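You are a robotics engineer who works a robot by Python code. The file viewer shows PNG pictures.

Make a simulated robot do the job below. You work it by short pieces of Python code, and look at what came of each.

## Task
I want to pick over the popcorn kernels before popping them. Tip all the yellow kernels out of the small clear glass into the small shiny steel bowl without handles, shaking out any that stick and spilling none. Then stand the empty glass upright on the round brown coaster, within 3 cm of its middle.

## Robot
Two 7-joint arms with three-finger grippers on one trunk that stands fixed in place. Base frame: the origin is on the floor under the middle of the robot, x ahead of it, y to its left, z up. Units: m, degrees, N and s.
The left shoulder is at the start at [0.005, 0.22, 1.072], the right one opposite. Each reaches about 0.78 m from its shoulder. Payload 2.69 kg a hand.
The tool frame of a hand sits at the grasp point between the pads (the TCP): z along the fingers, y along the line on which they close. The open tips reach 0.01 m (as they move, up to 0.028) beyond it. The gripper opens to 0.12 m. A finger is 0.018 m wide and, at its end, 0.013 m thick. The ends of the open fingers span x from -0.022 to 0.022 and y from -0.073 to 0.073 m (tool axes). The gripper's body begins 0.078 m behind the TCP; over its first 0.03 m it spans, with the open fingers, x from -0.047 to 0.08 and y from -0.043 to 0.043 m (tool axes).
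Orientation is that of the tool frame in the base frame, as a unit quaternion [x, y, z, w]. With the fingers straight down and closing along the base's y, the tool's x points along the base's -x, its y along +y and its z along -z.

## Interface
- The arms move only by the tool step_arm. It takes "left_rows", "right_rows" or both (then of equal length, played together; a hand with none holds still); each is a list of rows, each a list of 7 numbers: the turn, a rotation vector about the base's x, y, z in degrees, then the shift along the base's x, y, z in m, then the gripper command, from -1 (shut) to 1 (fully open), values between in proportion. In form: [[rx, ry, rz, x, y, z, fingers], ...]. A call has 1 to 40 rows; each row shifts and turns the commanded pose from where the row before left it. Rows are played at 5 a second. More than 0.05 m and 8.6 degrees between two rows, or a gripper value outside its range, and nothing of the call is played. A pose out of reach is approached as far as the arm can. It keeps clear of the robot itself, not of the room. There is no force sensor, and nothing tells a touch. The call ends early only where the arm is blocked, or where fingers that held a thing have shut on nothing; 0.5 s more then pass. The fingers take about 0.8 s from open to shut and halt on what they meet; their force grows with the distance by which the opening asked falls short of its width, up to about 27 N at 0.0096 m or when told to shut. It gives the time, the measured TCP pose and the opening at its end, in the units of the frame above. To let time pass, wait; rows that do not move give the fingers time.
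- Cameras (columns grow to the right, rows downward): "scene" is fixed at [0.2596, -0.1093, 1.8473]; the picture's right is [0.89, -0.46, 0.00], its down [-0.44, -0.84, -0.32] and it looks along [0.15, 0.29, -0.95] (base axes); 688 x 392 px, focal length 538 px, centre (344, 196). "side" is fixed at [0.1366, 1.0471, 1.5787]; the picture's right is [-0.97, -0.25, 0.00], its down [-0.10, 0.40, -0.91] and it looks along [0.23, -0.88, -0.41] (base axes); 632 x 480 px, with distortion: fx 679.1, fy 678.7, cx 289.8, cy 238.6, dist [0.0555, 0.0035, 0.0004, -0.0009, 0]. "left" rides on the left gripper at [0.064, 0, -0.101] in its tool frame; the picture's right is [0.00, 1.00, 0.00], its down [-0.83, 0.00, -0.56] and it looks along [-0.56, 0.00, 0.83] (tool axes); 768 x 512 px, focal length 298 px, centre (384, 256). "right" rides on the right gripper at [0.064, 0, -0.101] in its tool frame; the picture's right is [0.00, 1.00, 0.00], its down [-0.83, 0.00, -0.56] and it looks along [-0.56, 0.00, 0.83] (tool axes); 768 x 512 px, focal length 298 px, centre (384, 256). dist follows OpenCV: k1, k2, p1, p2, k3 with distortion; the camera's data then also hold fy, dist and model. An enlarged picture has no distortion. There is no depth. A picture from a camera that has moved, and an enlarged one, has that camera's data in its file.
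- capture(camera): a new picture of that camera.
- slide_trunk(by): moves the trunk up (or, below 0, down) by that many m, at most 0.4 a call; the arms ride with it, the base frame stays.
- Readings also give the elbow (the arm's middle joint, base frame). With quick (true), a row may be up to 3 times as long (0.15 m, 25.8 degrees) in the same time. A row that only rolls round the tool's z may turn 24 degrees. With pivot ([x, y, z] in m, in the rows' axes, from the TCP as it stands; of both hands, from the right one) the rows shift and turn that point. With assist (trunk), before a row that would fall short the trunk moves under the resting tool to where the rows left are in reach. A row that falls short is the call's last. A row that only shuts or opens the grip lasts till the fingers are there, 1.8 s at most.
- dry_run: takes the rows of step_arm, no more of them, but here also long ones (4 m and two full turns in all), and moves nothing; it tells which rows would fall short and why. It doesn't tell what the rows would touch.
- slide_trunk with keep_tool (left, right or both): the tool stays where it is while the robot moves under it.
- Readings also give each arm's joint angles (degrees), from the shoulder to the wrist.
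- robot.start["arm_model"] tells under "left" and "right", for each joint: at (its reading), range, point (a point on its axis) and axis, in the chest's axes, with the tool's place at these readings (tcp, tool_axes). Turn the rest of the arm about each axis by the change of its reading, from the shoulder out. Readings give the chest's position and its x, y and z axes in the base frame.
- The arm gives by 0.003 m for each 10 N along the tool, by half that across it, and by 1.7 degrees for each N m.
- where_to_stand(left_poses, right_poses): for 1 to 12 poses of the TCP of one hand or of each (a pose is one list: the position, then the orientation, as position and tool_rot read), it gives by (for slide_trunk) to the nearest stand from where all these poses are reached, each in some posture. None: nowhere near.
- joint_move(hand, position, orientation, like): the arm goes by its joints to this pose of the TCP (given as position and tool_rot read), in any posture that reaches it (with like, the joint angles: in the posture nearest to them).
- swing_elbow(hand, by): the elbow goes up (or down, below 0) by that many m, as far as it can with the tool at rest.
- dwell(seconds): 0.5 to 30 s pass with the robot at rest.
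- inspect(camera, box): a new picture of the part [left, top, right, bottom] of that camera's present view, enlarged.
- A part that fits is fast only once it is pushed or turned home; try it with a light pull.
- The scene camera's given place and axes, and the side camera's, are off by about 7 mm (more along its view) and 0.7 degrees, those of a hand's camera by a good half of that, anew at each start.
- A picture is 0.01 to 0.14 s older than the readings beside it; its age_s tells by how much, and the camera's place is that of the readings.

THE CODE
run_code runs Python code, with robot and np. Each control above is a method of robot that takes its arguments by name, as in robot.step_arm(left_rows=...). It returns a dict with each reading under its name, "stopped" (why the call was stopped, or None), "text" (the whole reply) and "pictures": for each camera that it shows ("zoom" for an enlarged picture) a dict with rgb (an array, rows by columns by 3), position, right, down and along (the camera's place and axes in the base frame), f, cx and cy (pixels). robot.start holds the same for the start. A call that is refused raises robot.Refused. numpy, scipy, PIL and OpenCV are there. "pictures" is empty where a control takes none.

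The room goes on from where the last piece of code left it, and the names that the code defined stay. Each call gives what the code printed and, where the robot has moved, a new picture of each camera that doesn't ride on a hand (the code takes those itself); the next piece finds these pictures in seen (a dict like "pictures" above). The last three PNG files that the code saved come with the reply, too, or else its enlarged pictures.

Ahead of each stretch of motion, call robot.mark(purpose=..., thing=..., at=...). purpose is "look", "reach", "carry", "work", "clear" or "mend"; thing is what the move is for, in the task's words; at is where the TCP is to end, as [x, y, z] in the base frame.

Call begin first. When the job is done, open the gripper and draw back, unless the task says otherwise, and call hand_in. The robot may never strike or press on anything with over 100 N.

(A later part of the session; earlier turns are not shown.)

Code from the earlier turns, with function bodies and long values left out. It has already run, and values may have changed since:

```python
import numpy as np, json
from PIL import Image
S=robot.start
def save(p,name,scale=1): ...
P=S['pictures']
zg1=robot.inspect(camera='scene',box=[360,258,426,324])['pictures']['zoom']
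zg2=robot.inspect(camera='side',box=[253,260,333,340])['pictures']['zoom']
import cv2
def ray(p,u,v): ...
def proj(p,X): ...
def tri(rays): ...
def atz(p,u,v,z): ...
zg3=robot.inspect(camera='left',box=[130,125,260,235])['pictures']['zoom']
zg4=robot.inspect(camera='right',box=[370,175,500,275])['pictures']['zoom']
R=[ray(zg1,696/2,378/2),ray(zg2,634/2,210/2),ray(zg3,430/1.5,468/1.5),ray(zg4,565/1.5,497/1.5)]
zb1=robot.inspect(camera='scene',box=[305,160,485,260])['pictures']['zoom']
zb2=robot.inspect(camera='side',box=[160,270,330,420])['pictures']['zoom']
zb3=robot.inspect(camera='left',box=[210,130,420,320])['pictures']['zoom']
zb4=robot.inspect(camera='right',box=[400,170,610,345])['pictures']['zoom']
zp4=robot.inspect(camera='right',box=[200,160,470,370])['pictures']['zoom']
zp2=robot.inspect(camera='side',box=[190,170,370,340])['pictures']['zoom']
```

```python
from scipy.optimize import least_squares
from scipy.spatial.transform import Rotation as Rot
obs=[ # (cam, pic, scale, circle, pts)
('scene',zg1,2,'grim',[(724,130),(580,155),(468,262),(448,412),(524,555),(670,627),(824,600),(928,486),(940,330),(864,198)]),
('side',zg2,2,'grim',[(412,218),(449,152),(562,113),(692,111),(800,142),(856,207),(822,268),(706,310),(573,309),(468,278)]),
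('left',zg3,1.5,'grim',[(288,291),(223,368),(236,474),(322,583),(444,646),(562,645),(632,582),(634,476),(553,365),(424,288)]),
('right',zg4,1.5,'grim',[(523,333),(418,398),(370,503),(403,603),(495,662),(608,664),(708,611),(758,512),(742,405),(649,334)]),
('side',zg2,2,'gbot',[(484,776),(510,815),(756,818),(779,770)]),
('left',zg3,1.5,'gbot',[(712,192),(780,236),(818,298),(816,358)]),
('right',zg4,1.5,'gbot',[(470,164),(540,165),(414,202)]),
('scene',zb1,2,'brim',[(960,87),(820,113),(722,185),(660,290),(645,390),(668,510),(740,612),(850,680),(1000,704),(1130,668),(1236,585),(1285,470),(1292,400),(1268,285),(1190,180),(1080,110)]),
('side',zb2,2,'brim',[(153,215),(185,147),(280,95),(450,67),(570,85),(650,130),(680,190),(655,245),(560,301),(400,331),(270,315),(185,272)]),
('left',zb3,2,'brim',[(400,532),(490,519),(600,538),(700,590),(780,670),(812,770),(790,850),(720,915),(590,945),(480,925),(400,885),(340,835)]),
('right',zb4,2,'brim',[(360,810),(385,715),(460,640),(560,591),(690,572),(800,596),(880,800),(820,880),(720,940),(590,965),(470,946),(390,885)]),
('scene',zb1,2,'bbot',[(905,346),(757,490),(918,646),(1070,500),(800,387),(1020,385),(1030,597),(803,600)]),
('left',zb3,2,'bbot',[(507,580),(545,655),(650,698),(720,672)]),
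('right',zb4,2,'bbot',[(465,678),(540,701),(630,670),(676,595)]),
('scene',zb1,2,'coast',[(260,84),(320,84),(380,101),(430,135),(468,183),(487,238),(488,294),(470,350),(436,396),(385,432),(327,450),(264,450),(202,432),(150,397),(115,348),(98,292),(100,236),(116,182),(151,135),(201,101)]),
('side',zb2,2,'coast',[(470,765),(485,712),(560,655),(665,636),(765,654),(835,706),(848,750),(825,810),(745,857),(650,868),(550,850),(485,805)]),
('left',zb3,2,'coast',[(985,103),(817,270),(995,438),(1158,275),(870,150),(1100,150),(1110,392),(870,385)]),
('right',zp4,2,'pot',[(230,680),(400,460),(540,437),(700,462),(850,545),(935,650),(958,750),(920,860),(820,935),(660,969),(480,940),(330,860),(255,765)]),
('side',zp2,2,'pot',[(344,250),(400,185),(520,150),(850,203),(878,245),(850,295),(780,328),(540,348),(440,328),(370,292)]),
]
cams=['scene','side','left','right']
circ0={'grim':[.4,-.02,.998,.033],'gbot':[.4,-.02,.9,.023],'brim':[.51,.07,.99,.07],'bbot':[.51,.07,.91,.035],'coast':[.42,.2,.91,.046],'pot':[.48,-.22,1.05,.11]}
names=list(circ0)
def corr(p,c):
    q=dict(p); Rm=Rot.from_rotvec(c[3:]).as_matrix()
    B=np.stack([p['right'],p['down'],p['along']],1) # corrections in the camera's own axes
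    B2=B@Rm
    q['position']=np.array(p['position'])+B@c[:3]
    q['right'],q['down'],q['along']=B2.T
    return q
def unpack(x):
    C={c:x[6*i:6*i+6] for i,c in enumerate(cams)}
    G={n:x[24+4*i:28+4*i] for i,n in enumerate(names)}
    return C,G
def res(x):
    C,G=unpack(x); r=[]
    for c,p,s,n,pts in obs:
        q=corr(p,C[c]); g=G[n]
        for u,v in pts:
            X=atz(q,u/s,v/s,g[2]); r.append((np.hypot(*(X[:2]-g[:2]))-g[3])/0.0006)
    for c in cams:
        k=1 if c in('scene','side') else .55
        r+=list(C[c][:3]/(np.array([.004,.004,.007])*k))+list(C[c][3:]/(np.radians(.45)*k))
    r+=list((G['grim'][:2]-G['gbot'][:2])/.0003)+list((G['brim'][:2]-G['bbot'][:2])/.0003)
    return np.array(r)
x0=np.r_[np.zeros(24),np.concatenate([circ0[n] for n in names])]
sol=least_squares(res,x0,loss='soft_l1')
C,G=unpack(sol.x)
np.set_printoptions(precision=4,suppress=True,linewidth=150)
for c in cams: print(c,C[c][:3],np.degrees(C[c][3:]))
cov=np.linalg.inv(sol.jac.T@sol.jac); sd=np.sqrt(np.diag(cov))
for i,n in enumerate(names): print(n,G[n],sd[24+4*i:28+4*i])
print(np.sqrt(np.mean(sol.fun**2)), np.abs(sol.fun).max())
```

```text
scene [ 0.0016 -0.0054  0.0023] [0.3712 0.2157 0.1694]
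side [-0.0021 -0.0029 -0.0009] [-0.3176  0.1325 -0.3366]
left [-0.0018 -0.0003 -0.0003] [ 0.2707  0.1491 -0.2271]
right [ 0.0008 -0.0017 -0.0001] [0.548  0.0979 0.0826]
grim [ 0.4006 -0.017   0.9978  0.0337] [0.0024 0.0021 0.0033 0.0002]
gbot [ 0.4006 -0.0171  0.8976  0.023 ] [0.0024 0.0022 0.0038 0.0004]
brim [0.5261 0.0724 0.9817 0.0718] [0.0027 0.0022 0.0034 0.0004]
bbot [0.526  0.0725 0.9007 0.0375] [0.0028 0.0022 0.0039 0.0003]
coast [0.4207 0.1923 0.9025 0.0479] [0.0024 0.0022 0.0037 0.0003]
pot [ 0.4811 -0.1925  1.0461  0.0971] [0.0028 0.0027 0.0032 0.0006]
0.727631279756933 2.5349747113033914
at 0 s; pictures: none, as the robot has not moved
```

```python
def cp(c,p): return corr(p,C[c])
sc=cp('scene',P['scene']); si=cp('side',P['side']); le=cp('left',P['left']); ri=cp('right',P['right'])
print('handle corner near',tri([ray(cp('right',zp4),865/2,400/2),ray(cp('side',zp2),828/2,385/2),ray(sc,420,353)]))
print('handle corner far',tri([ray(cp('right',zp4),990/2,520/2),ray(cp('side',zp2),700/2,415/2),ray(sc,428,322)]))
for u in (100,800,1400): print('edge',atz(cp('right',zb4),u/2,45/2,0.897), atz(cp('right',zb4),u/2,70/2,0.897))
print('white bowl',tri([ray(sc,362,91),ray(si,137,410),ray(le,678/1.5,392/1.5)]))
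print('red knob',tri([ray(sc,551,121),ray(si,95,232),ray(le,432/1.5,627/1.5)]))
print('board corner',atz(cp('side',zg2),965/2,578/2,.897),atz(cp('right',zp4),1005/2,125/2,.9))
print('rack corner',tri([ray(sc,518,226),ray(le,341/1.5,497/1.5),ray(ri,627/1.5,541/1.5)]))
# top view
def topview(p,z,x0=.25,x1=.85,y0=-.35,y1=.55,s=1200):
    H=int((x1-x0)*s);W=int((y1-y0)*s)
    xs=x1-np.arange(H)/s; ys=y1-np.arange(W)/s
    X=np.stack([np.repeat(xs,W),np.tile(ys,H),np.full(H*W,z)],1)
    uv=proj(p,X).reshape(H,W,2).astype(np.float32)
    im=cv2.remap(np.asarray(p['rgb']).astype(np.uint8),uv[...,0],uv[...,1],cv2.INTER_CUBIC)
    for x in np.arange(.3,.85,.1):
        cv2.line(im,(0,int((x1-x)*s)),(W,int((x1-x)*s)),(0,255,255),1); cv2.putText(im,'x%.1f'%x,(2,int((x1-x)*s)),0,.5,(0,255,255),1)
    for y in np.arange(-.3,.55,.1):
        cv2.line(im,(int((y1-y)*s),0),(int((y1-y)*s),H),(0,255,255),1); cv2.putText(im,'y%.1f'%y,(int((y1-y)*s),12),0,.5,(0,255,255),1)
    return im
Image.fromarray(topview(sc,1.0)).save('a.png')
```

```text
handle corner near (array([ 0.3831, -0.1181,  1.0328]), [0.0015280858375872728, 0.0008784956605465608, 0.0008239139615348398])
handle corner far (array([ 0.4185, -0.0864,  1.0315]), [0.0006901222194345479, 0.002293930289312581, 0.0018919253720805847])
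edge [ 0.3495 -0.0723  0.897 ] [ 0.3561 -0.0721  0.897 ]
edge [0.3485 0.1079 0.897 ] [0.3552 0.1095 0.897 ]
edge [0.3477 0.2627 0.897 ] [0.3543 0.2655 0.897 ]
white bowl (array([0.5382, 0.3431, 0.949 ]), [0.0017116050331290116, 0.0019808878675979676, 0.0035485688709657112])
red knob (array([0.7296, 0.0868, 1.0946]), [0.0013993715779616663, 0.0005642383820684356, 0.0014596491726219906])
board corner [ 0.3624 -0.0898  0.897 ] [ 0.3608 -0.0831  0.9   ]
rack corner (array([ 0.6324, -0.0209,  1.0049]), [0.002936216194716361, 0.002526063594589084, 0.0027599209317486014])
at 0 s; pictures: a.png
```

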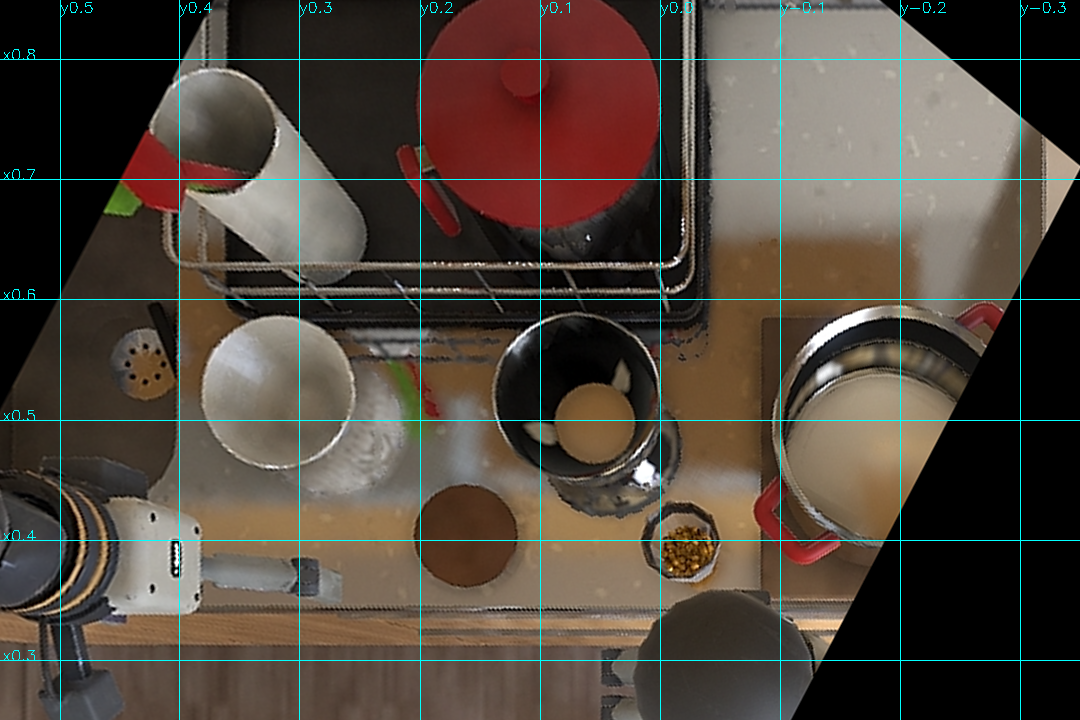

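```python
for c,p,s,n,pts in obs[:4]:
    A=[np.degrees(np.arctan2(*(atz(cp(c,p),u/s,v/s,G['grim'][2])[:2]-G['grim'][:2])[::-1]))%36 for u,v in pts]; print(c,np.round(np.mean(A),1))
AM=S['arm_model']; chp=np.array(S['chest position']); chR=np.array(S['chest axes']).T
def fk(h,q,chp=chp,chR=chR):
    m=AM[h]; R=np.eye(3); t=np.zeros(3); pts=[]
    for i in range(7):
        a=np.array(m['axis'][i]);a/=np.linalg.norm(a); p=np.array(m['point'][i])
        pts.append(chp+chR@(R@p+t))
        Ri=Rot.from_rotvec(a*np.radians(q[i]-m['at'][i])).as_matrix()
        t=t+R@(p-Ri@p); R=R@Ri
    return chp+chR@(R@np.array(m['tcp'])+t), chR@R@np.array(m['tool_axes']).T, np.array(pts)
print(fk('left',AM['left']['at']))
def ori(yaw,pitch=0,roll=0):
    # fingers along yaw, pitched down; tool x up at roll 0
    y,p=np.radians([yaw,pitch]); z=np.array([np.cos(y)*np.cos(p),np.sin(y)*np.cos(p),-np.sin(p)])
    x=np.array([np.cos(y)*np.sin(p),np.sin(y)*np.sin(p),np.cos(p)])
    return Rot.from_matrix(np.stack([x,np.cross(z,x),z],1))*Rot.from_rotvec([0,0,np.radians(roll)])
def ik(h,p,Rr,q0,w=1e-4):
    rg=np.array(AM[h]['range'])
    def f(q):
        pp,RR,_=fk(h,q); return np.r_[(pp-p)*10,(Rot.from_matrix(RR)*Rr.inv()).as_rotvec(),w*(q-q0)]
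    s=least_squares(f,np.clip(q0,rg[:,0]+.1,rg[:,1]-.1),bounds=(rg[:,0],rg[:,1]))
    return s.x,np.linalg.norm(s.fun[:6])
rng=np.random.default_rng(0)
for h,yaw in (('left',-54),('right',18)):
    rg=np.array(AM[h]['range']); out=[]
    for k in range(16):
        q,e=ik(h,np.array([.4006,-.017,.955]),ori(yaw,10),rng.uniform(rg[:,0],rg[:,1]))
        if e<5e-3: out.append(np.r_[q,fk(h,q)[2][3]*100])
    print(h); print(np.round(np.array(sorted(out,key=lambda a:a[-1]))))
```

```text
scene 17.9
side 17.3
left 18.1
right 17.5
(array([0.3324, 0.2356, 1.2361]), array([[-1.0001, -0.    ,  0.002 ],
       [-0.0001,  1.    ,  0.0004],
       [-0.002 ,  0.0004, -1.0001]]), array([[0.0065, 0.1544, 1.0719],
       [0.0065, 0.2204, 1.0719],
       [0.0323, 0.257 , 1.1469],
       [0.1141, 0.3242, 1.3234],
       [0.1826, 0.3084, 1.3805],
       [0.3319, 0.2355, 1.4565],
       [0.332 , 0.2355, 1.4015]]))
left
[[  33.   26.  147.  131.   41.   49.    4.   14.   34.   84.]
 [  37.   31.  142.  131.   39.   46.   10.   15.   35.   85.]
 [  47.   40.  129.  131. -148.  -38. -153.   17.   39.   90.]
 [  66.   47.  108.  131. -164.  -31. -127.   19.   42.   96.]
 [  66.   47.  108.  131. -164.  -31. -126.   20.   42.   96.]
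 [  99.   47.   71.  131.  164.  -31.  -79.   22.   41.  106.]
 [ 102.   46.   67.  131.  -19.   32.  106.   23.   41.  108.]
 [ 114.   41.   54.  131.  -29.   36.  122.   24.   40.  112.]
 [ 145.  -15.    6.  131.  -40.   81. -172.   22.   14.  126.]]
right
[[   9.   -9.  147.  140.  -18.   66.    3.    4.  -16.   79.]
 [  22.    7.  138.  140.  -20.   73.   25.    9.  -24.   79.]
 [  31.   16.  130.  140.  -20.   77.   38.   13.  -28.   81.]
 [  47.   26.  116.  140.  -18.   84.   56.   19.  -32.   87.]
 [  50.   27.  113.  140.  -17.   85.   59.   20.  -33.   88.]
 [  58.   29.  106.  140.  164.  -87. -113.   21.  -34.   90.]
 [  58.   29.  106.  140.  164.  -87. -113.   21.  -34.   90.]
 [  65.   31.  100.  140.  -14.   89.   74.   23.  -34.   93.]
 [  73.   31.   93.  140.  -12.   90.   80.   24.  -35.   96.]
 [ 146.  -15.   31.  140. -164.  -87.   -9.   21.  -13.  126.]]
at 0 s; pictures: none, as the robot has not moved
```

```python
def rows_from(poses,p0,R0,g):
    rows=[];pp=np.array(p0);Rp=R0
    gs=np.broadcast_to(g,(len(poses),))
    for (p,Rr),gg in zip(poses,gs):
        rows.append([*np.degrees((Rr*Rp.inv()).as_rotvec()),*(np.array(p)-pp),float(gg)]); pp=np.array(p);Rp=Rr
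    return [[float(v) for v in r] for r in rows]
def ease(n,a=.25):
    t=(np.arange(n)+.5)/n; v=np.minimum(1,np.minimum(t,1-t)/a); return np.cumsum(v)/v.sum()
def slerp(R0,R1,s): return Rot.from_rotvec((R1*R0.inv()).as_rotvec()*s)*R0
def bez(Ps,s):
    Ps=[np.array(p,float) for p in Ps]
    while len(Ps)>1: Ps=[a*(1-s)+b*s for a,b in zip(Ps,Ps[1:])]
    return Ps[0]
YAW=-54.3;PIT=10
Rg=ori(YAW,PIT); zt=Rg.as_matrix()[:,2]
pg=np.array([.4006,-.017,.950]); ppre=pg-.085*zt
p0=np.array(S['left_position']);R0=Rot.from_quat(S['left_tool_rot'])
print(np.degrees((Rg*R0.inv()).magnitude()))
n=24
poses=[(bez([p0,p0+[-.01,-.03,-.08],ppre-.07*zt+[0,0,.02],ppre],s),slerp(R0,Rg,s)) for s in ease(n)]
rows=rows_from(poses,p0,R0,np.linspace(1,.5,n))
r=robot.dry_run(left_rows=rows); print(r['text'])
more=[(pg,Rg),(pg+[0,0,.08],Rg),([.47,.03,1.05],ori(YAW,PIT,-60)),([.485,.043,1.06],ori(YAW,PIT,-120)),([.5,.055,1.065],ori(YAW,PIT,-150)),([.46,.1,1.07],ori(YAW,PIT,-60)),([.42,.19,1.02],Rg),([.42,.192,.955],Rg),([.35,.28,1.0],Rg)]
r=robot.dry_run(left_rows=rows_from(poses+more,p0,R0,.5)); print(r['text']); print(r.keys())
```

```text
139.11476370367365
every row is in reach
every row is in reach
dict_keys(['stopped', 'text', 'every row is in reach', 'pictures'])
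at 0 s; pictures: scene, side
```

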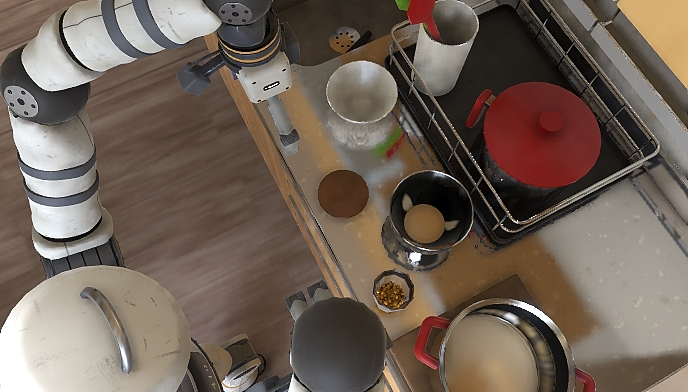

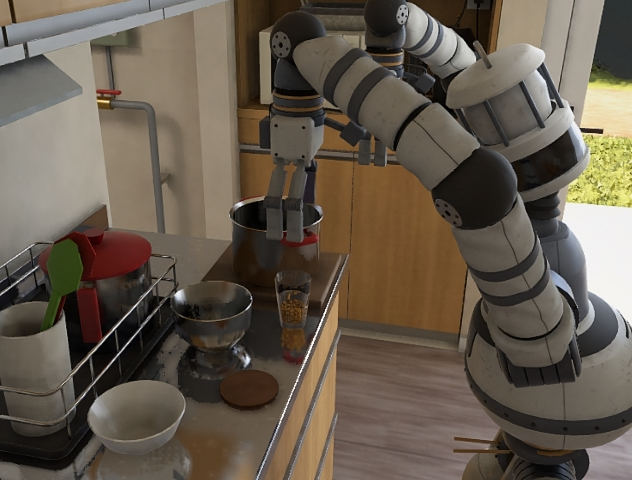

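```python
def dense(pl,p0,R0):
    out=[];pp=np.array(p0,float);Rp=R0
    for p,Rr in pl:
        p=np.array(p,float); n=int(max(1,np.ceil(np.linalg.norm(p-pp)/.04),np.ceil(np.degrees((Rr*Rp.inv()).magnitude())/15)))
        out+=[(pp+(p-pp)*k/n,slerp(Rp,Rr,k/n)) for k in range(1,n+1)]; pp=p;Rp=Rr
    return out
def simq(pl,q,every=2):
    q=np.array(q,float)
    for i,(p,Rr) in enumerate(pl):
        q,e=ik('left',p,Rr,q,w=3e-4)
        if i%every==0 or i==len(pl)-1: print(i,np.round(p,3),np.round(q),np.round(fk('left',q)[2][3],2),round(e,3))
    return q
q1=simq(poses,S['left_joint angles'])
simq(dense(more,ppre,Rg),q1)
print('low elbow')
for q0 in ([37,31,142,131,39,46,10],[50,42,125,131,30,38,30],[47,40,129,131,-148,-38,-153]):
    q2,e=ik('left',ppre,Rg,np.array(q0,float)); print(q2,e)
    simq(dense(more,ppre,Rg),q2,3)
```

```text
0 [0.333 0.234 1.235] [ 169.   25.   45.   65.  -34. -114.   27.] [0.11 0.32 1.32] 0.0
2 [0.331 0.231 1.226] [ 169.   26.   44.   66.  -31. -113.   31.] [0.11 0.33 1.32] 0.0
4 [0.329 0.222 1.205] [ 169.   30.   42.   71.  -26. -108.   40.] [0.11 0.35 1.31] 0.0
6 [0.326 0.206 1.173] [170.  36.  39.  81. -19. -98.  52.] [0.11 0.38 1.3 ] 0.0
8 [0.324 0.186 1.137] [170.  43.  36.  92. -15. -86.  63.] [0.1  0.41 1.28] 0.0
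10 [0.323 0.164 1.101] [170.  50.  33. 104. -13. -71.  72.] [0.09 0.43 1.25] 0.0
12 [0.324 0.141 1.065] [170.  56.  28. 115. -11. -54.  78.] [0.09 0.45 1.23] 0.0
14 [0.327 0.117 1.032] [166.  61.  25. 126.  -9. -36.  82.] [0.09 0.47 1.2 ] 0.0
16 [0.332 0.093 1.003] [156.  65.  28. 134.  -4. -16.  81.] [0.1  0.48 1.17] 0.0
18 [0.34  0.072 0.981] [129.  70.  48. 140.  -3.   2.  81.] [0.12 0.49 1.12] 0.0
20 [0.347 0.058 0.969] [108.  69.  64. 143. -13.  16.  92.] [0.13 0.48 1.08] 0.0
22 [0.351 0.052 0.965] [101.  67.  68. 144. -17.  23.  97.] [0.14 0.48 1.07] 0.0
23 [0.352 0.051 0.965] [100.  67.  69. 144. -18.  24.  97.] [0.15 0.48 1.07] 0.0
0 [0.368 0.028 0.96 ] [ 99.  60.  70. 140. -18.  27.  98.] [0.18 0.46 1.06] 0.0
2 [ 0.401 -0.017  0.95 ] [ 97.  47.  72. 130. -17.  30. 100.] [0.22 0.42 1.06] 0.0
4 [ 0.401 -0.017  1.003] [109.  48.  71. 133.  -5.  30.  99.] [0.22 0.42 1.1 ] 0.0
6 [ 0.418 -0.005  1.035] [113.  50.  74. 130.   7.  24. 107.] [0.21 0.43 1.12] 0.0
8 [0.453 0.018 1.045] [111.  52.  78. 122.  21.  15. 121.] [0.2  0.43 1.11] 0.0
10 [0.474 0.033 1.052] [111.  53.  78. 117.  38.  10. 135.] [0.2  0.44 1.11] 0.0
12 [0.481 0.04  1.058] [110.  53.  80. 115.  53.  10. 149.] [0.2  0.44 1.11] 0.0
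14 [0.49  0.047 1.062] [111.  53.  80. 113.  68.   9. 160.] [0.2  0.44 1.11] 0.0
16 [0.5   0.055 1.065] [112.  53.  79. 110.  86.   7. 161.] [0.2  0.44 1.11] 0.001
18 [0.489 0.068 1.066] [113.  57.  79. 113.  91.   8. 131.] [0.19 0.45 1.11] 0.001
20 [0.477 0.081 1.068] [110.  60.  82. 115.  94.  10. 101.] [0.17 0.46 1.1 ] 0.001
22 [0.466 0.094 1.069] [107.  64.  87. 118.  98.  12.  71.] [0.16 0.47 1.09] 0.001
24 [0.45  0.122 1.058] [ 97.  71.  96. 121. 108.  15.  29.] [0.13 0.49 1.07] 0.001
26 [0.43  0.168 1.032] [ 78.  79. 112. 122. 130.  18. -27.] [0.08 0.5  1.05] 0.001
28 [0.42  0.191 0.988] [ 62.  83. 119. 121. 152.  18. -71.] [0.06 0.51 1.05] 0.001
30 [0.402 0.214 0.966] [ 30.  87. 147. 121. 164.  22. -86.] [0.04 0.51 1.05] 0.016
32 [0.368 0.258 0.989] [120. 101.  62. 122. 160.  32. -81.] [-0.02  0.51  1.05] 0.0
33 [0.35 0.28 1.  ] [119. 106.  67. 122. 157.  39. -77.] [-0.04  0.51  1.04] 0.0
low elbow
[ 30.6422  54.113  147.     143.6808  44.5318  34.4101  18.8636] 2.103709024737925e-05
0 [0.368 0.028 0.96 ] [ 34.  47. 143. 140.  42.  38.  18.] [0.12 0.42 0.89] 0.0
3 [ 0.401 -0.017  0.977] [ 44.  34. 138. 132.  39.  46.  18.] [0.17 0.37 0.88] 0.0
6 [ 0.418 -0.005  1.035] [ 52.  31. 146. 130.  49.  54.  30.] [0.2  0.36 0.9 ] 0.0
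9 [0.47 0.03 1.05] [ 57.  35. 147. 118.  64.  49.  64.] [0.21 0.38 0.93] 0.0
12 [0.481 0.04  1.058] [ 59.  36. 147. 115.  68.  48. 107.] [0.21 0.38 0.94] 0.0
15 [0.495 0.051 1.063] [ 61.  37. 147. 111.  72.  48. 138.] [0.21 0.38 0.94] 0.0
18 [0.489 0.068 1.066] [ 62.  42. 146. 113.  76.  45. 122.] [0.2  0.4  0.96] 0.0
21 [0.471 0.087 1.069] [ 62.  49. 145. 117.  81.  42.  84.] [0.18 0.43 0.97] 0.0
24 [0.45  0.122 1.058] [ 56.  60. 147. 121.  90.  36.  37.] [0.14 0.46 0.98] 0.0
27 [0.42 0.19 1.02] [ 43.  80. 147. 122. 131.  24. -47.] [0.06 0.5  1.03] 0.001
30 [0.402 0.214 0.966] [ 30.  87. 147. 121. 164.  22. -86.] [0.04 0.51 1.05] 0.016
33 [0.35 0.28 1.  ] [119. 106.  67. 122. 157.  39. -77.] [-0.04  0.51  1.04] 0.0
[ 42.8682  61.7777 132.2446 143.6836  33.1117  27.6802  34.9767] 1.65710945354191e-05
0 [0.368 0.028 0.96 ] [ 46.  54. 129. 140.  32.  31.  33.] [0.13 0.44 0.93] 0.0
3 [ 0.401 -0.017  0.977] [ 54.  42. 126. 132.  33.  39.  32.] [0.19 0.4  0.92] 0.0
6 [ 0.418 -0.005  1.035] [ 62.  41. 133. 130.  47.  44.  42.] [0.21 0.39 0.95] 0.0
9 [0.47 0.03 1.05] [ 59.  38. 144. 118.  64.  46.  66.] [0.21 0.39 0.94] 0.0
12 [0.481 0.04  1.058] [ 59.  36. 147. 115.  68.  48. 107.] [0.21 0.38 0.94] 0.0
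15 [0.495 0.051 1.063] [ 61.  37. 147. 111.  72.  48. 138.] [0.21 0.38 0.94] 0.0
18 [0.489 0.068 1.066] [ 62.  42. 146. 113.  76.  45. 122.] [0.2  0.4  0.96] 0.0
21 [0.471 0.087 1.069] [ 62.  49. 145. 117.  81.  42.  84.] [0.18 0.43 0.97] 0.0
24 [0.45  0.122 1.058] [ 56.  60. 147. 121.  90.  36.  37.] [0.14 0.46 0.98] 0.0
27 [0.42 0.19 1.02] [ 43.  80. 147. 122. 131.  24. -47.] [0.06 0.5  1.03] 0.001
30 [0.402 0.214 0.966] [ 30.  87. 147. 121. 164.  22. -86.] [0.04 0.51 1.05] 0.016
33 [0.35 0.28 1.  ] [119. 106.  67. 122. 157.  39. -77.] [-0.04  0.51  1.04] 0.0
[  39.644    60.2489  136.0061  143.6825 -143.8843  -28.9925 -149.043 ] 1.5953534461491338e-05
0 [0.368 0.028 0.96 ] [  43.   53.  133.  140. -145.  -33. -151.] [0.13 0.44 0.92] 0.0
3 [ 0.401 -0.017  0.977] [  51.   40.  129.  132. -145.  -40. -152.] [0.18 0.39 0.91] 0.0
6 [ 0.418 -0.005  1.035] [  59.   38.  136.  130. -132.  -47. -141.] [0.2  0.39 0.93] 0.0
9 [0.47 0.03 1.05] [  57.   35.  147.  118. -116.  -49. -116.] [0.21 0.38 0.93] 0.0
12 [0.481 0.04  1.058] [  59.   36.  147.  115. -112.  -48.  -73.] [0.21 0.38 0.94] 0.0
15 [0.495 0.051 1.063] [  61.   37.  147.  111. -108.  -48.  -42.] [0.21 0.38 0.94] 0.0
18 [0.489 0.068 1.066] [  62.   42.  146.  113. -104.  -45.  -58.] [0.2  0.4  0.96] 0.0
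21 [0.471 0.087 1.069] [ 62.  49. 145. 117. -99. -42. -96.] [0.18 0.43 0.97] 0.0
24 [0.45  0.122 1.058] [  56.   60.  147.  121.  -90.  -36. -143.] [0.14 0.46 0.98] 0.0
27 [0.42 0.19 1.02] [ 163.   72.   13.  122. -144.   20. -124.] [0.07 0.49 1.15] 0.003
30 [0.402 0.214 0.966] [ 164.   75.    1.  121. -142.   25. -135.] [0.06 0.5  1.13] 0.0
33 [0.35 0.28 1.  ] [ 170.   38.  -37.  122. -112.   71. -156.] [0.1  0.41 1.27] 0.0
at 0 s; pictures: none, as the robot has not moved
```

```python
ppre=pg-.07*zt
n=24
poses=[(bez([p0,p0+[0,-.03,-.08],ppre-.06*zt+[0,.01,.025],ppre],s),slerp(R0,Rg,s)) for s in ease(n)]
rows=rows_from(poses,p0,R0,np.linspace(1,.5,n))
print(np.linalg.norm(np.array(rows)[:,:3],axis=1).max(),np.linalg.norm(np.array(rows)[:,3:6],axis=1).max())
d=robot.dry_run(left_rows=rows); print(d['text'])
if 'every row' in d['text']:
    robot.mark(purpose='reach',thing='small clear glass',at=[float(v) for v in pg])
    r=robot.step_arm(left_rows=rows); print(r['text'])
    cur=(ppre,Rg)
    L1=robot.capture(camera='left')['pictures']['left']; save(L1,'a.png',2)
```

```text
7.728597983537453 0.022084152746979464
every row is in reach
clock: 5.1
left_position: [0.3591, 0.0401, 0.9615]
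left_tool_rot: [0.683, -0.351, 0.57, 0.293]
left_grip_width: 0.09
left_joint angles: [108.4, 61.5, 60.1, 141.9, -24.5, 26.8, 106.7]
left_elbow: [0.1642, 0.4658, 1.0845]
right_position: [0.2683, -0.0847, 1.2368]
right_tool_rot: [0.0, 1.0, 0.0, 0.001]
right_grip_width: 0.1202
right_joint angles: [162.9, 17.6, 75.4, 72.9, -32.2, -113.6, 59.8]
right_elbow: [0.134, -0.2807, 1.3248]
left joints allow a turn about the tool's z of: [350.0, -150.0]
trunk travel left (down, up): [-0.434, 0.004]
chest position: [-0.013, 0.0002, 1.0745]
chest axes: [[0.989, 0.0, -0.1478], [0.0, 1.0, 0.0], [0.1478, 0.0, 0.989]]
at 5 s; pictures: scene, side, a.png
```

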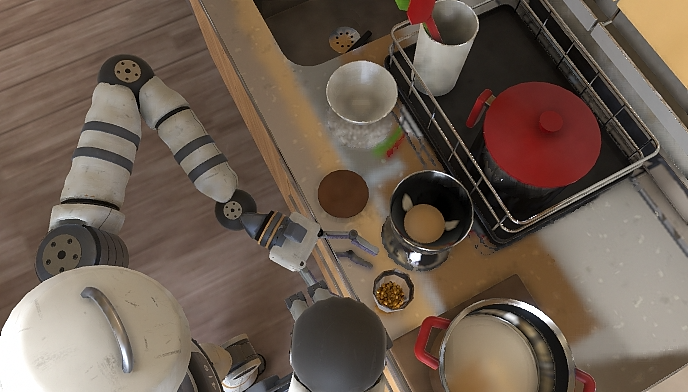

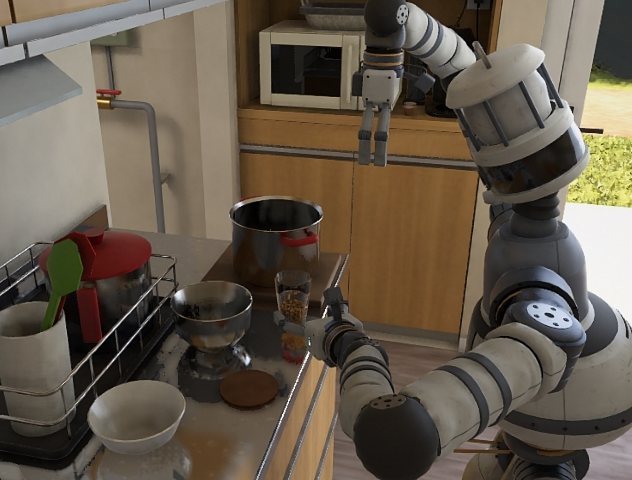

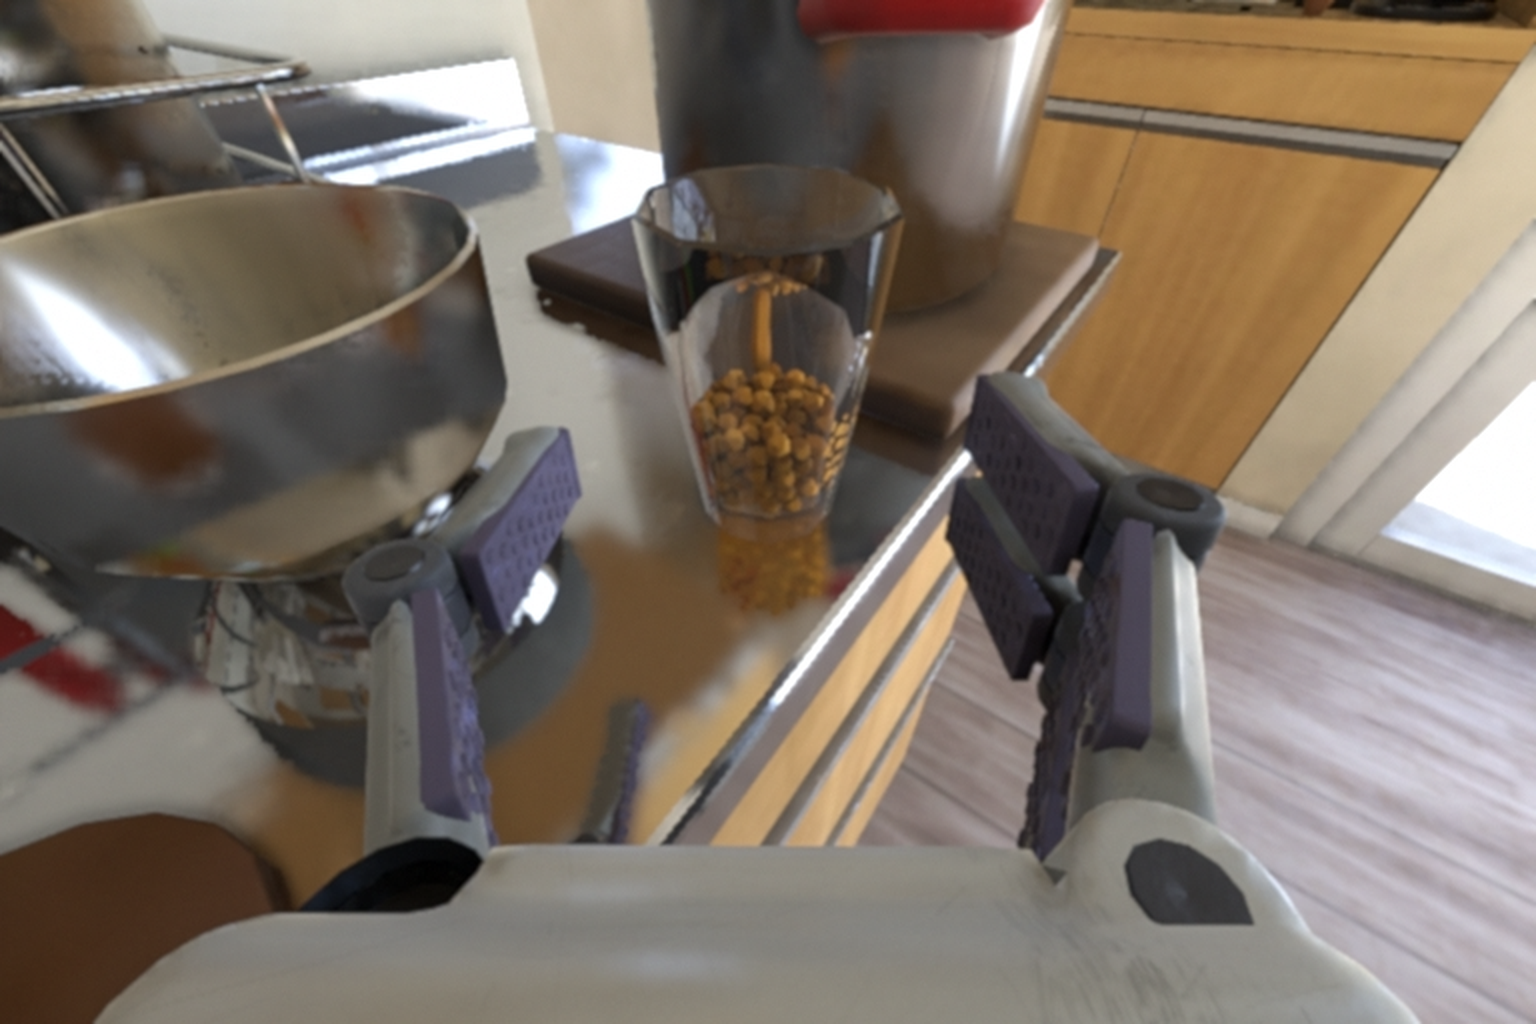

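```python
zg5=robot.inspect(camera='left',box=[290,70,480,285])['pictures']['zoom']
def circ(g,n=60):
    a=np.linspace(0,2*np.pi,n); return np.stack([g[0]+g[3]*np.cos(a),g[1]+g[3]*np.sin(a),np.full(n,g[2])],1)
def overlay(c,p,sets,name,s=2):
    im=np.array(Image.fromarray(np.asarray(p['rgb']).astype(np.uint8)).resize((int(p['rgb'].shape[1]*s),int(p['rgb'].shape[0]*s)),Image.LANCZOS))
    q=cp(c,p)
    for X in sets:
        X=np.atleast_2d(X); X=X[(X-q['position'])@q['along']>.01]
        if len(X):
            for u,v in proj(q,X)*s:
                if abs(u)<1e4 and abs(v)<1e4: cv2.circle(im,(int(round(u)),int(round(v))),2,(0,255,0),-1)
    Image.fromarray(im).save(name)
save(zg5,'a.png',2)
overlay('left',L1,[circ(G[k]) for k in ('grim','gbot','brim','coast')],'b.png')
```

```text
at 5 s; pictures: a.png, b.png
```

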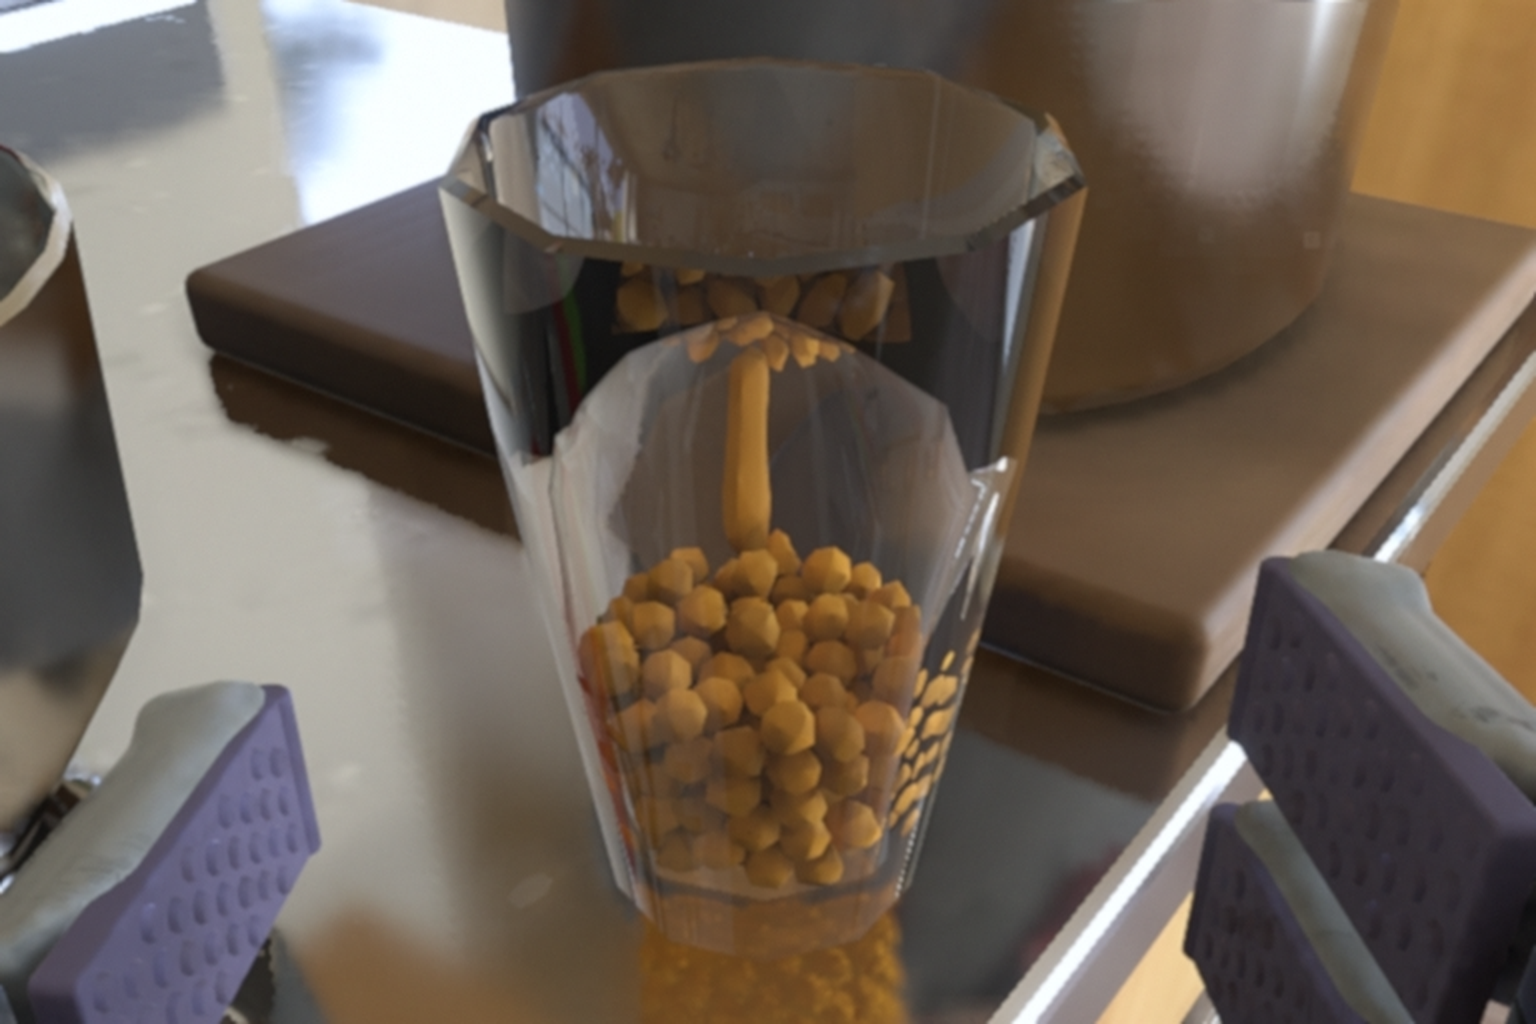

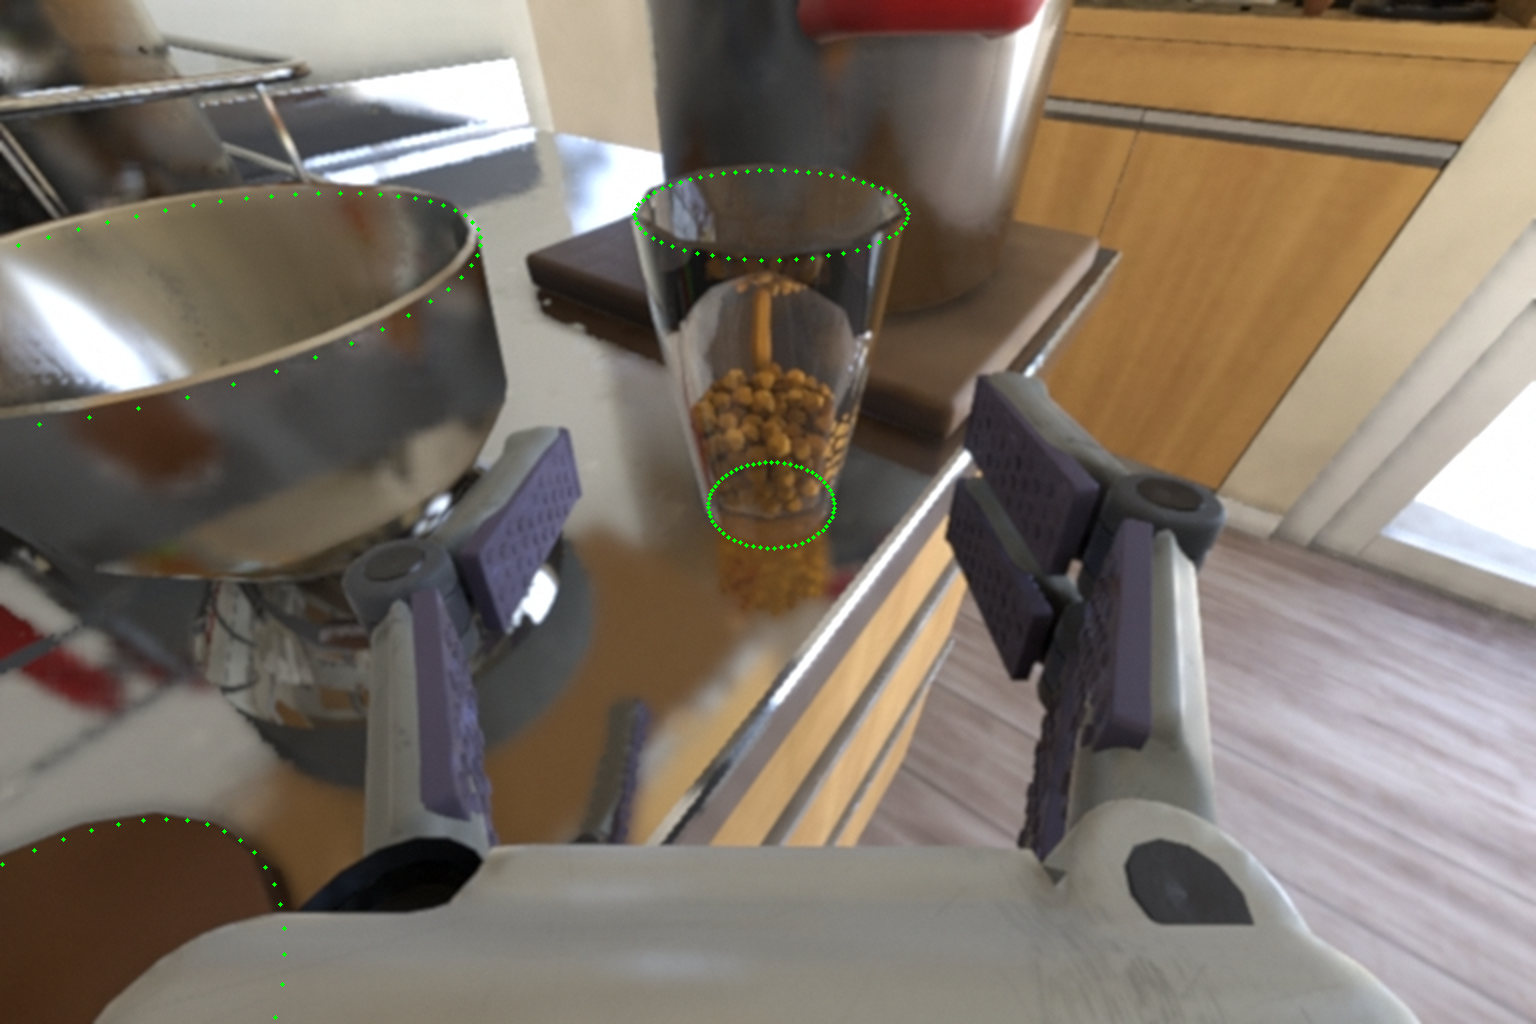

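```python
obs+=[('left',zg5,2,'grim',[(438,185),(545,255),(760,276),(972,252),(1087,184),(1050,112),(930,70),(764,58),(600,72),(482,114)]),
('left',zg5,2,'gbot',[(616,884),(666,936),(762,956),(858,938),(910,886)]),
('left',L1,2,'brim',[(0,236),(100,206),(200,189),(300,181),(400,185),(455,203),(479,232),(455,272),(380,320),(280,360),(160,393),(30,414)]),
('left',L1,2,'coast',[(0,855),(85,823),(160,813),(220,825)])]
sol=least_squares(res,sol.x,loss='soft_l1')
C,G=unpack(sol.x)
for c in cams: print(c,C[c][:3],np.degrees(C[c][3:]))
cov=np.linalg.inv(sol.jac.T@sol.jac); sd=np.sqrt(np.diag(cov))
for i,n in enumerate(names): print(n,G[n],sd[24+4*i:28+4*i])
print(np.sqrt(np.mean(sol.fun**2)), np.abs(sol.fun).max())
pm=np.array(r['left_position']);Rm=Rot.from_quat(r['left_tool_rot'])
print(pm-ppre,np.degrees((Rm*Rg.inv()).as_rotvec()))
print('glass in tool',Rm.inv().apply(np.r_[G['grim'][:2],.951]-pm))
# finger tips as a check on the camera's sideways error
q=cp('left',L1)
for (u,v),xt in (((568,428),.009),((582,492),-.009),((978,374),.022),((946,535),-.022)):
    o,d=ray(q,u/2,v/2); o=Rm.inv().apply(o-pm); d=Rm.inv().apply(d); print(o+d*(xt-o[0])/d[0])
```

```text
scene [ 0.0014 -0.007   0.003 ] [ 0.3743  0.2941 -0.0992]
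side [-0.0008 -0.004   0.0022] [-0.2768 -0.0236 -0.3313]
left [-0.0043 -0.0034 -0.0011] [-0.3227  0.5043 -0.684 ]
right [0.0012 0.0003 0.0004] [ 0.3839  0.2132 -0.0344]
grim [ 0.4027 -0.0162  1.0003  0.0336] [0.0016 0.001  0.0019 0.0001]
gbot [ 0.4028 -0.0162  0.9011  0.0231] [0.0016 0.001  0.0021 0.0003]
brim [0.5274 0.0734 0.9847 0.0717] [0.0017 0.0009 0.0019 0.0002]
bbot [0.5274 0.0735 0.9043 0.0374] [0.0018 0.001  0.0021 0.0003]
coast [0.4221 0.1923 0.9054 0.0478] [0.0017 0.001  0.0021 0.0002]
pot [ 0.4832 -0.1907  1.0487  0.0968] [0.0018 0.0014 0.0019 0.0004]
0.9087622582283615 5.141070391236162
[-0.0013  0.0011 -0.0007] [ 0.2434  0.1814 -0.1028]
glass in tool [ 0.0024 -0.0027  0.0719]
[ 0.009  -0.0491  0.0223]
[-0.009  -0.0492  0.0233]
[0.022  0.0431 0.0238]
[-0.022   0.0437  0.0238]
at 5 s; pictures: none, as the robot has not moved
```

```python
pg=ppre+.072*zt+np.array([0,0,.002]); print(pg)
poses=[(ppre+(pg-ppre)*s,Rg) for s in ease(6,.35)]+[(pg,Rg)]*4
g=[.5]*6+[.25,.05,-.1,-.35]
robot.mark(purpose='reach',thing='small clear glass',at=[float(v) for v in pg])
r=robot.step_arm(left_rows=rows_from(poses,*cur,g)); print(r['text']); cur=(pg,Rg)
L2=robot.capture(camera='left')['pictures']['left']
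overlay('left',L2,[circ(G[k]) for k in ('grim','gbot','brim')],'a.png')
zs=robot.inspect(camera='scene',box=[310,210,450,340])['pictures']['zoom']
overlay('scene',zs,[circ(G[k]) for k in ('grim','brim')],'b.png')
```

```text
[ 0.4017 -0.0186  0.9517]
clock: 8.5
left_position: [0.4005, -0.0165, 0.9508]
left_tool_rot: [0.682, -0.352, 0.571, 0.293]
left_grip_width: 0.0596
left_joint angles: [105.5, 44.8, 63.3, 130.3, -23.2, 32.1, 110.9]
left_elbow: [0.2276, 0.4077, 1.088]
right_position: [0.2683, -0.0847, 1.2368]
right_tool_rot: [0.0, 1.0, 0.0, 0.0]
right_grip_width: 0.1202
right_joint angles: [162.8, 17.6, 75.4, 72.9, -32.2, -113.6, 59.7]
right_elbow: [0.1318, -0.2832, 1.3268]
left joints allow a turn about the tool's z of: [260.0, -160.0]
trunk travel left (down, up): [-0.434, 0.004]
chest position: [-0.0132, 0.0002, 1.0746]
chest axes: [[0.9891, 0.0, -0.1471], [0.0, 1.0, 0.0], [0.1471, 0.0, 0.9891]]
at 9 s; pictures: scene, side, a.png, b.png
```

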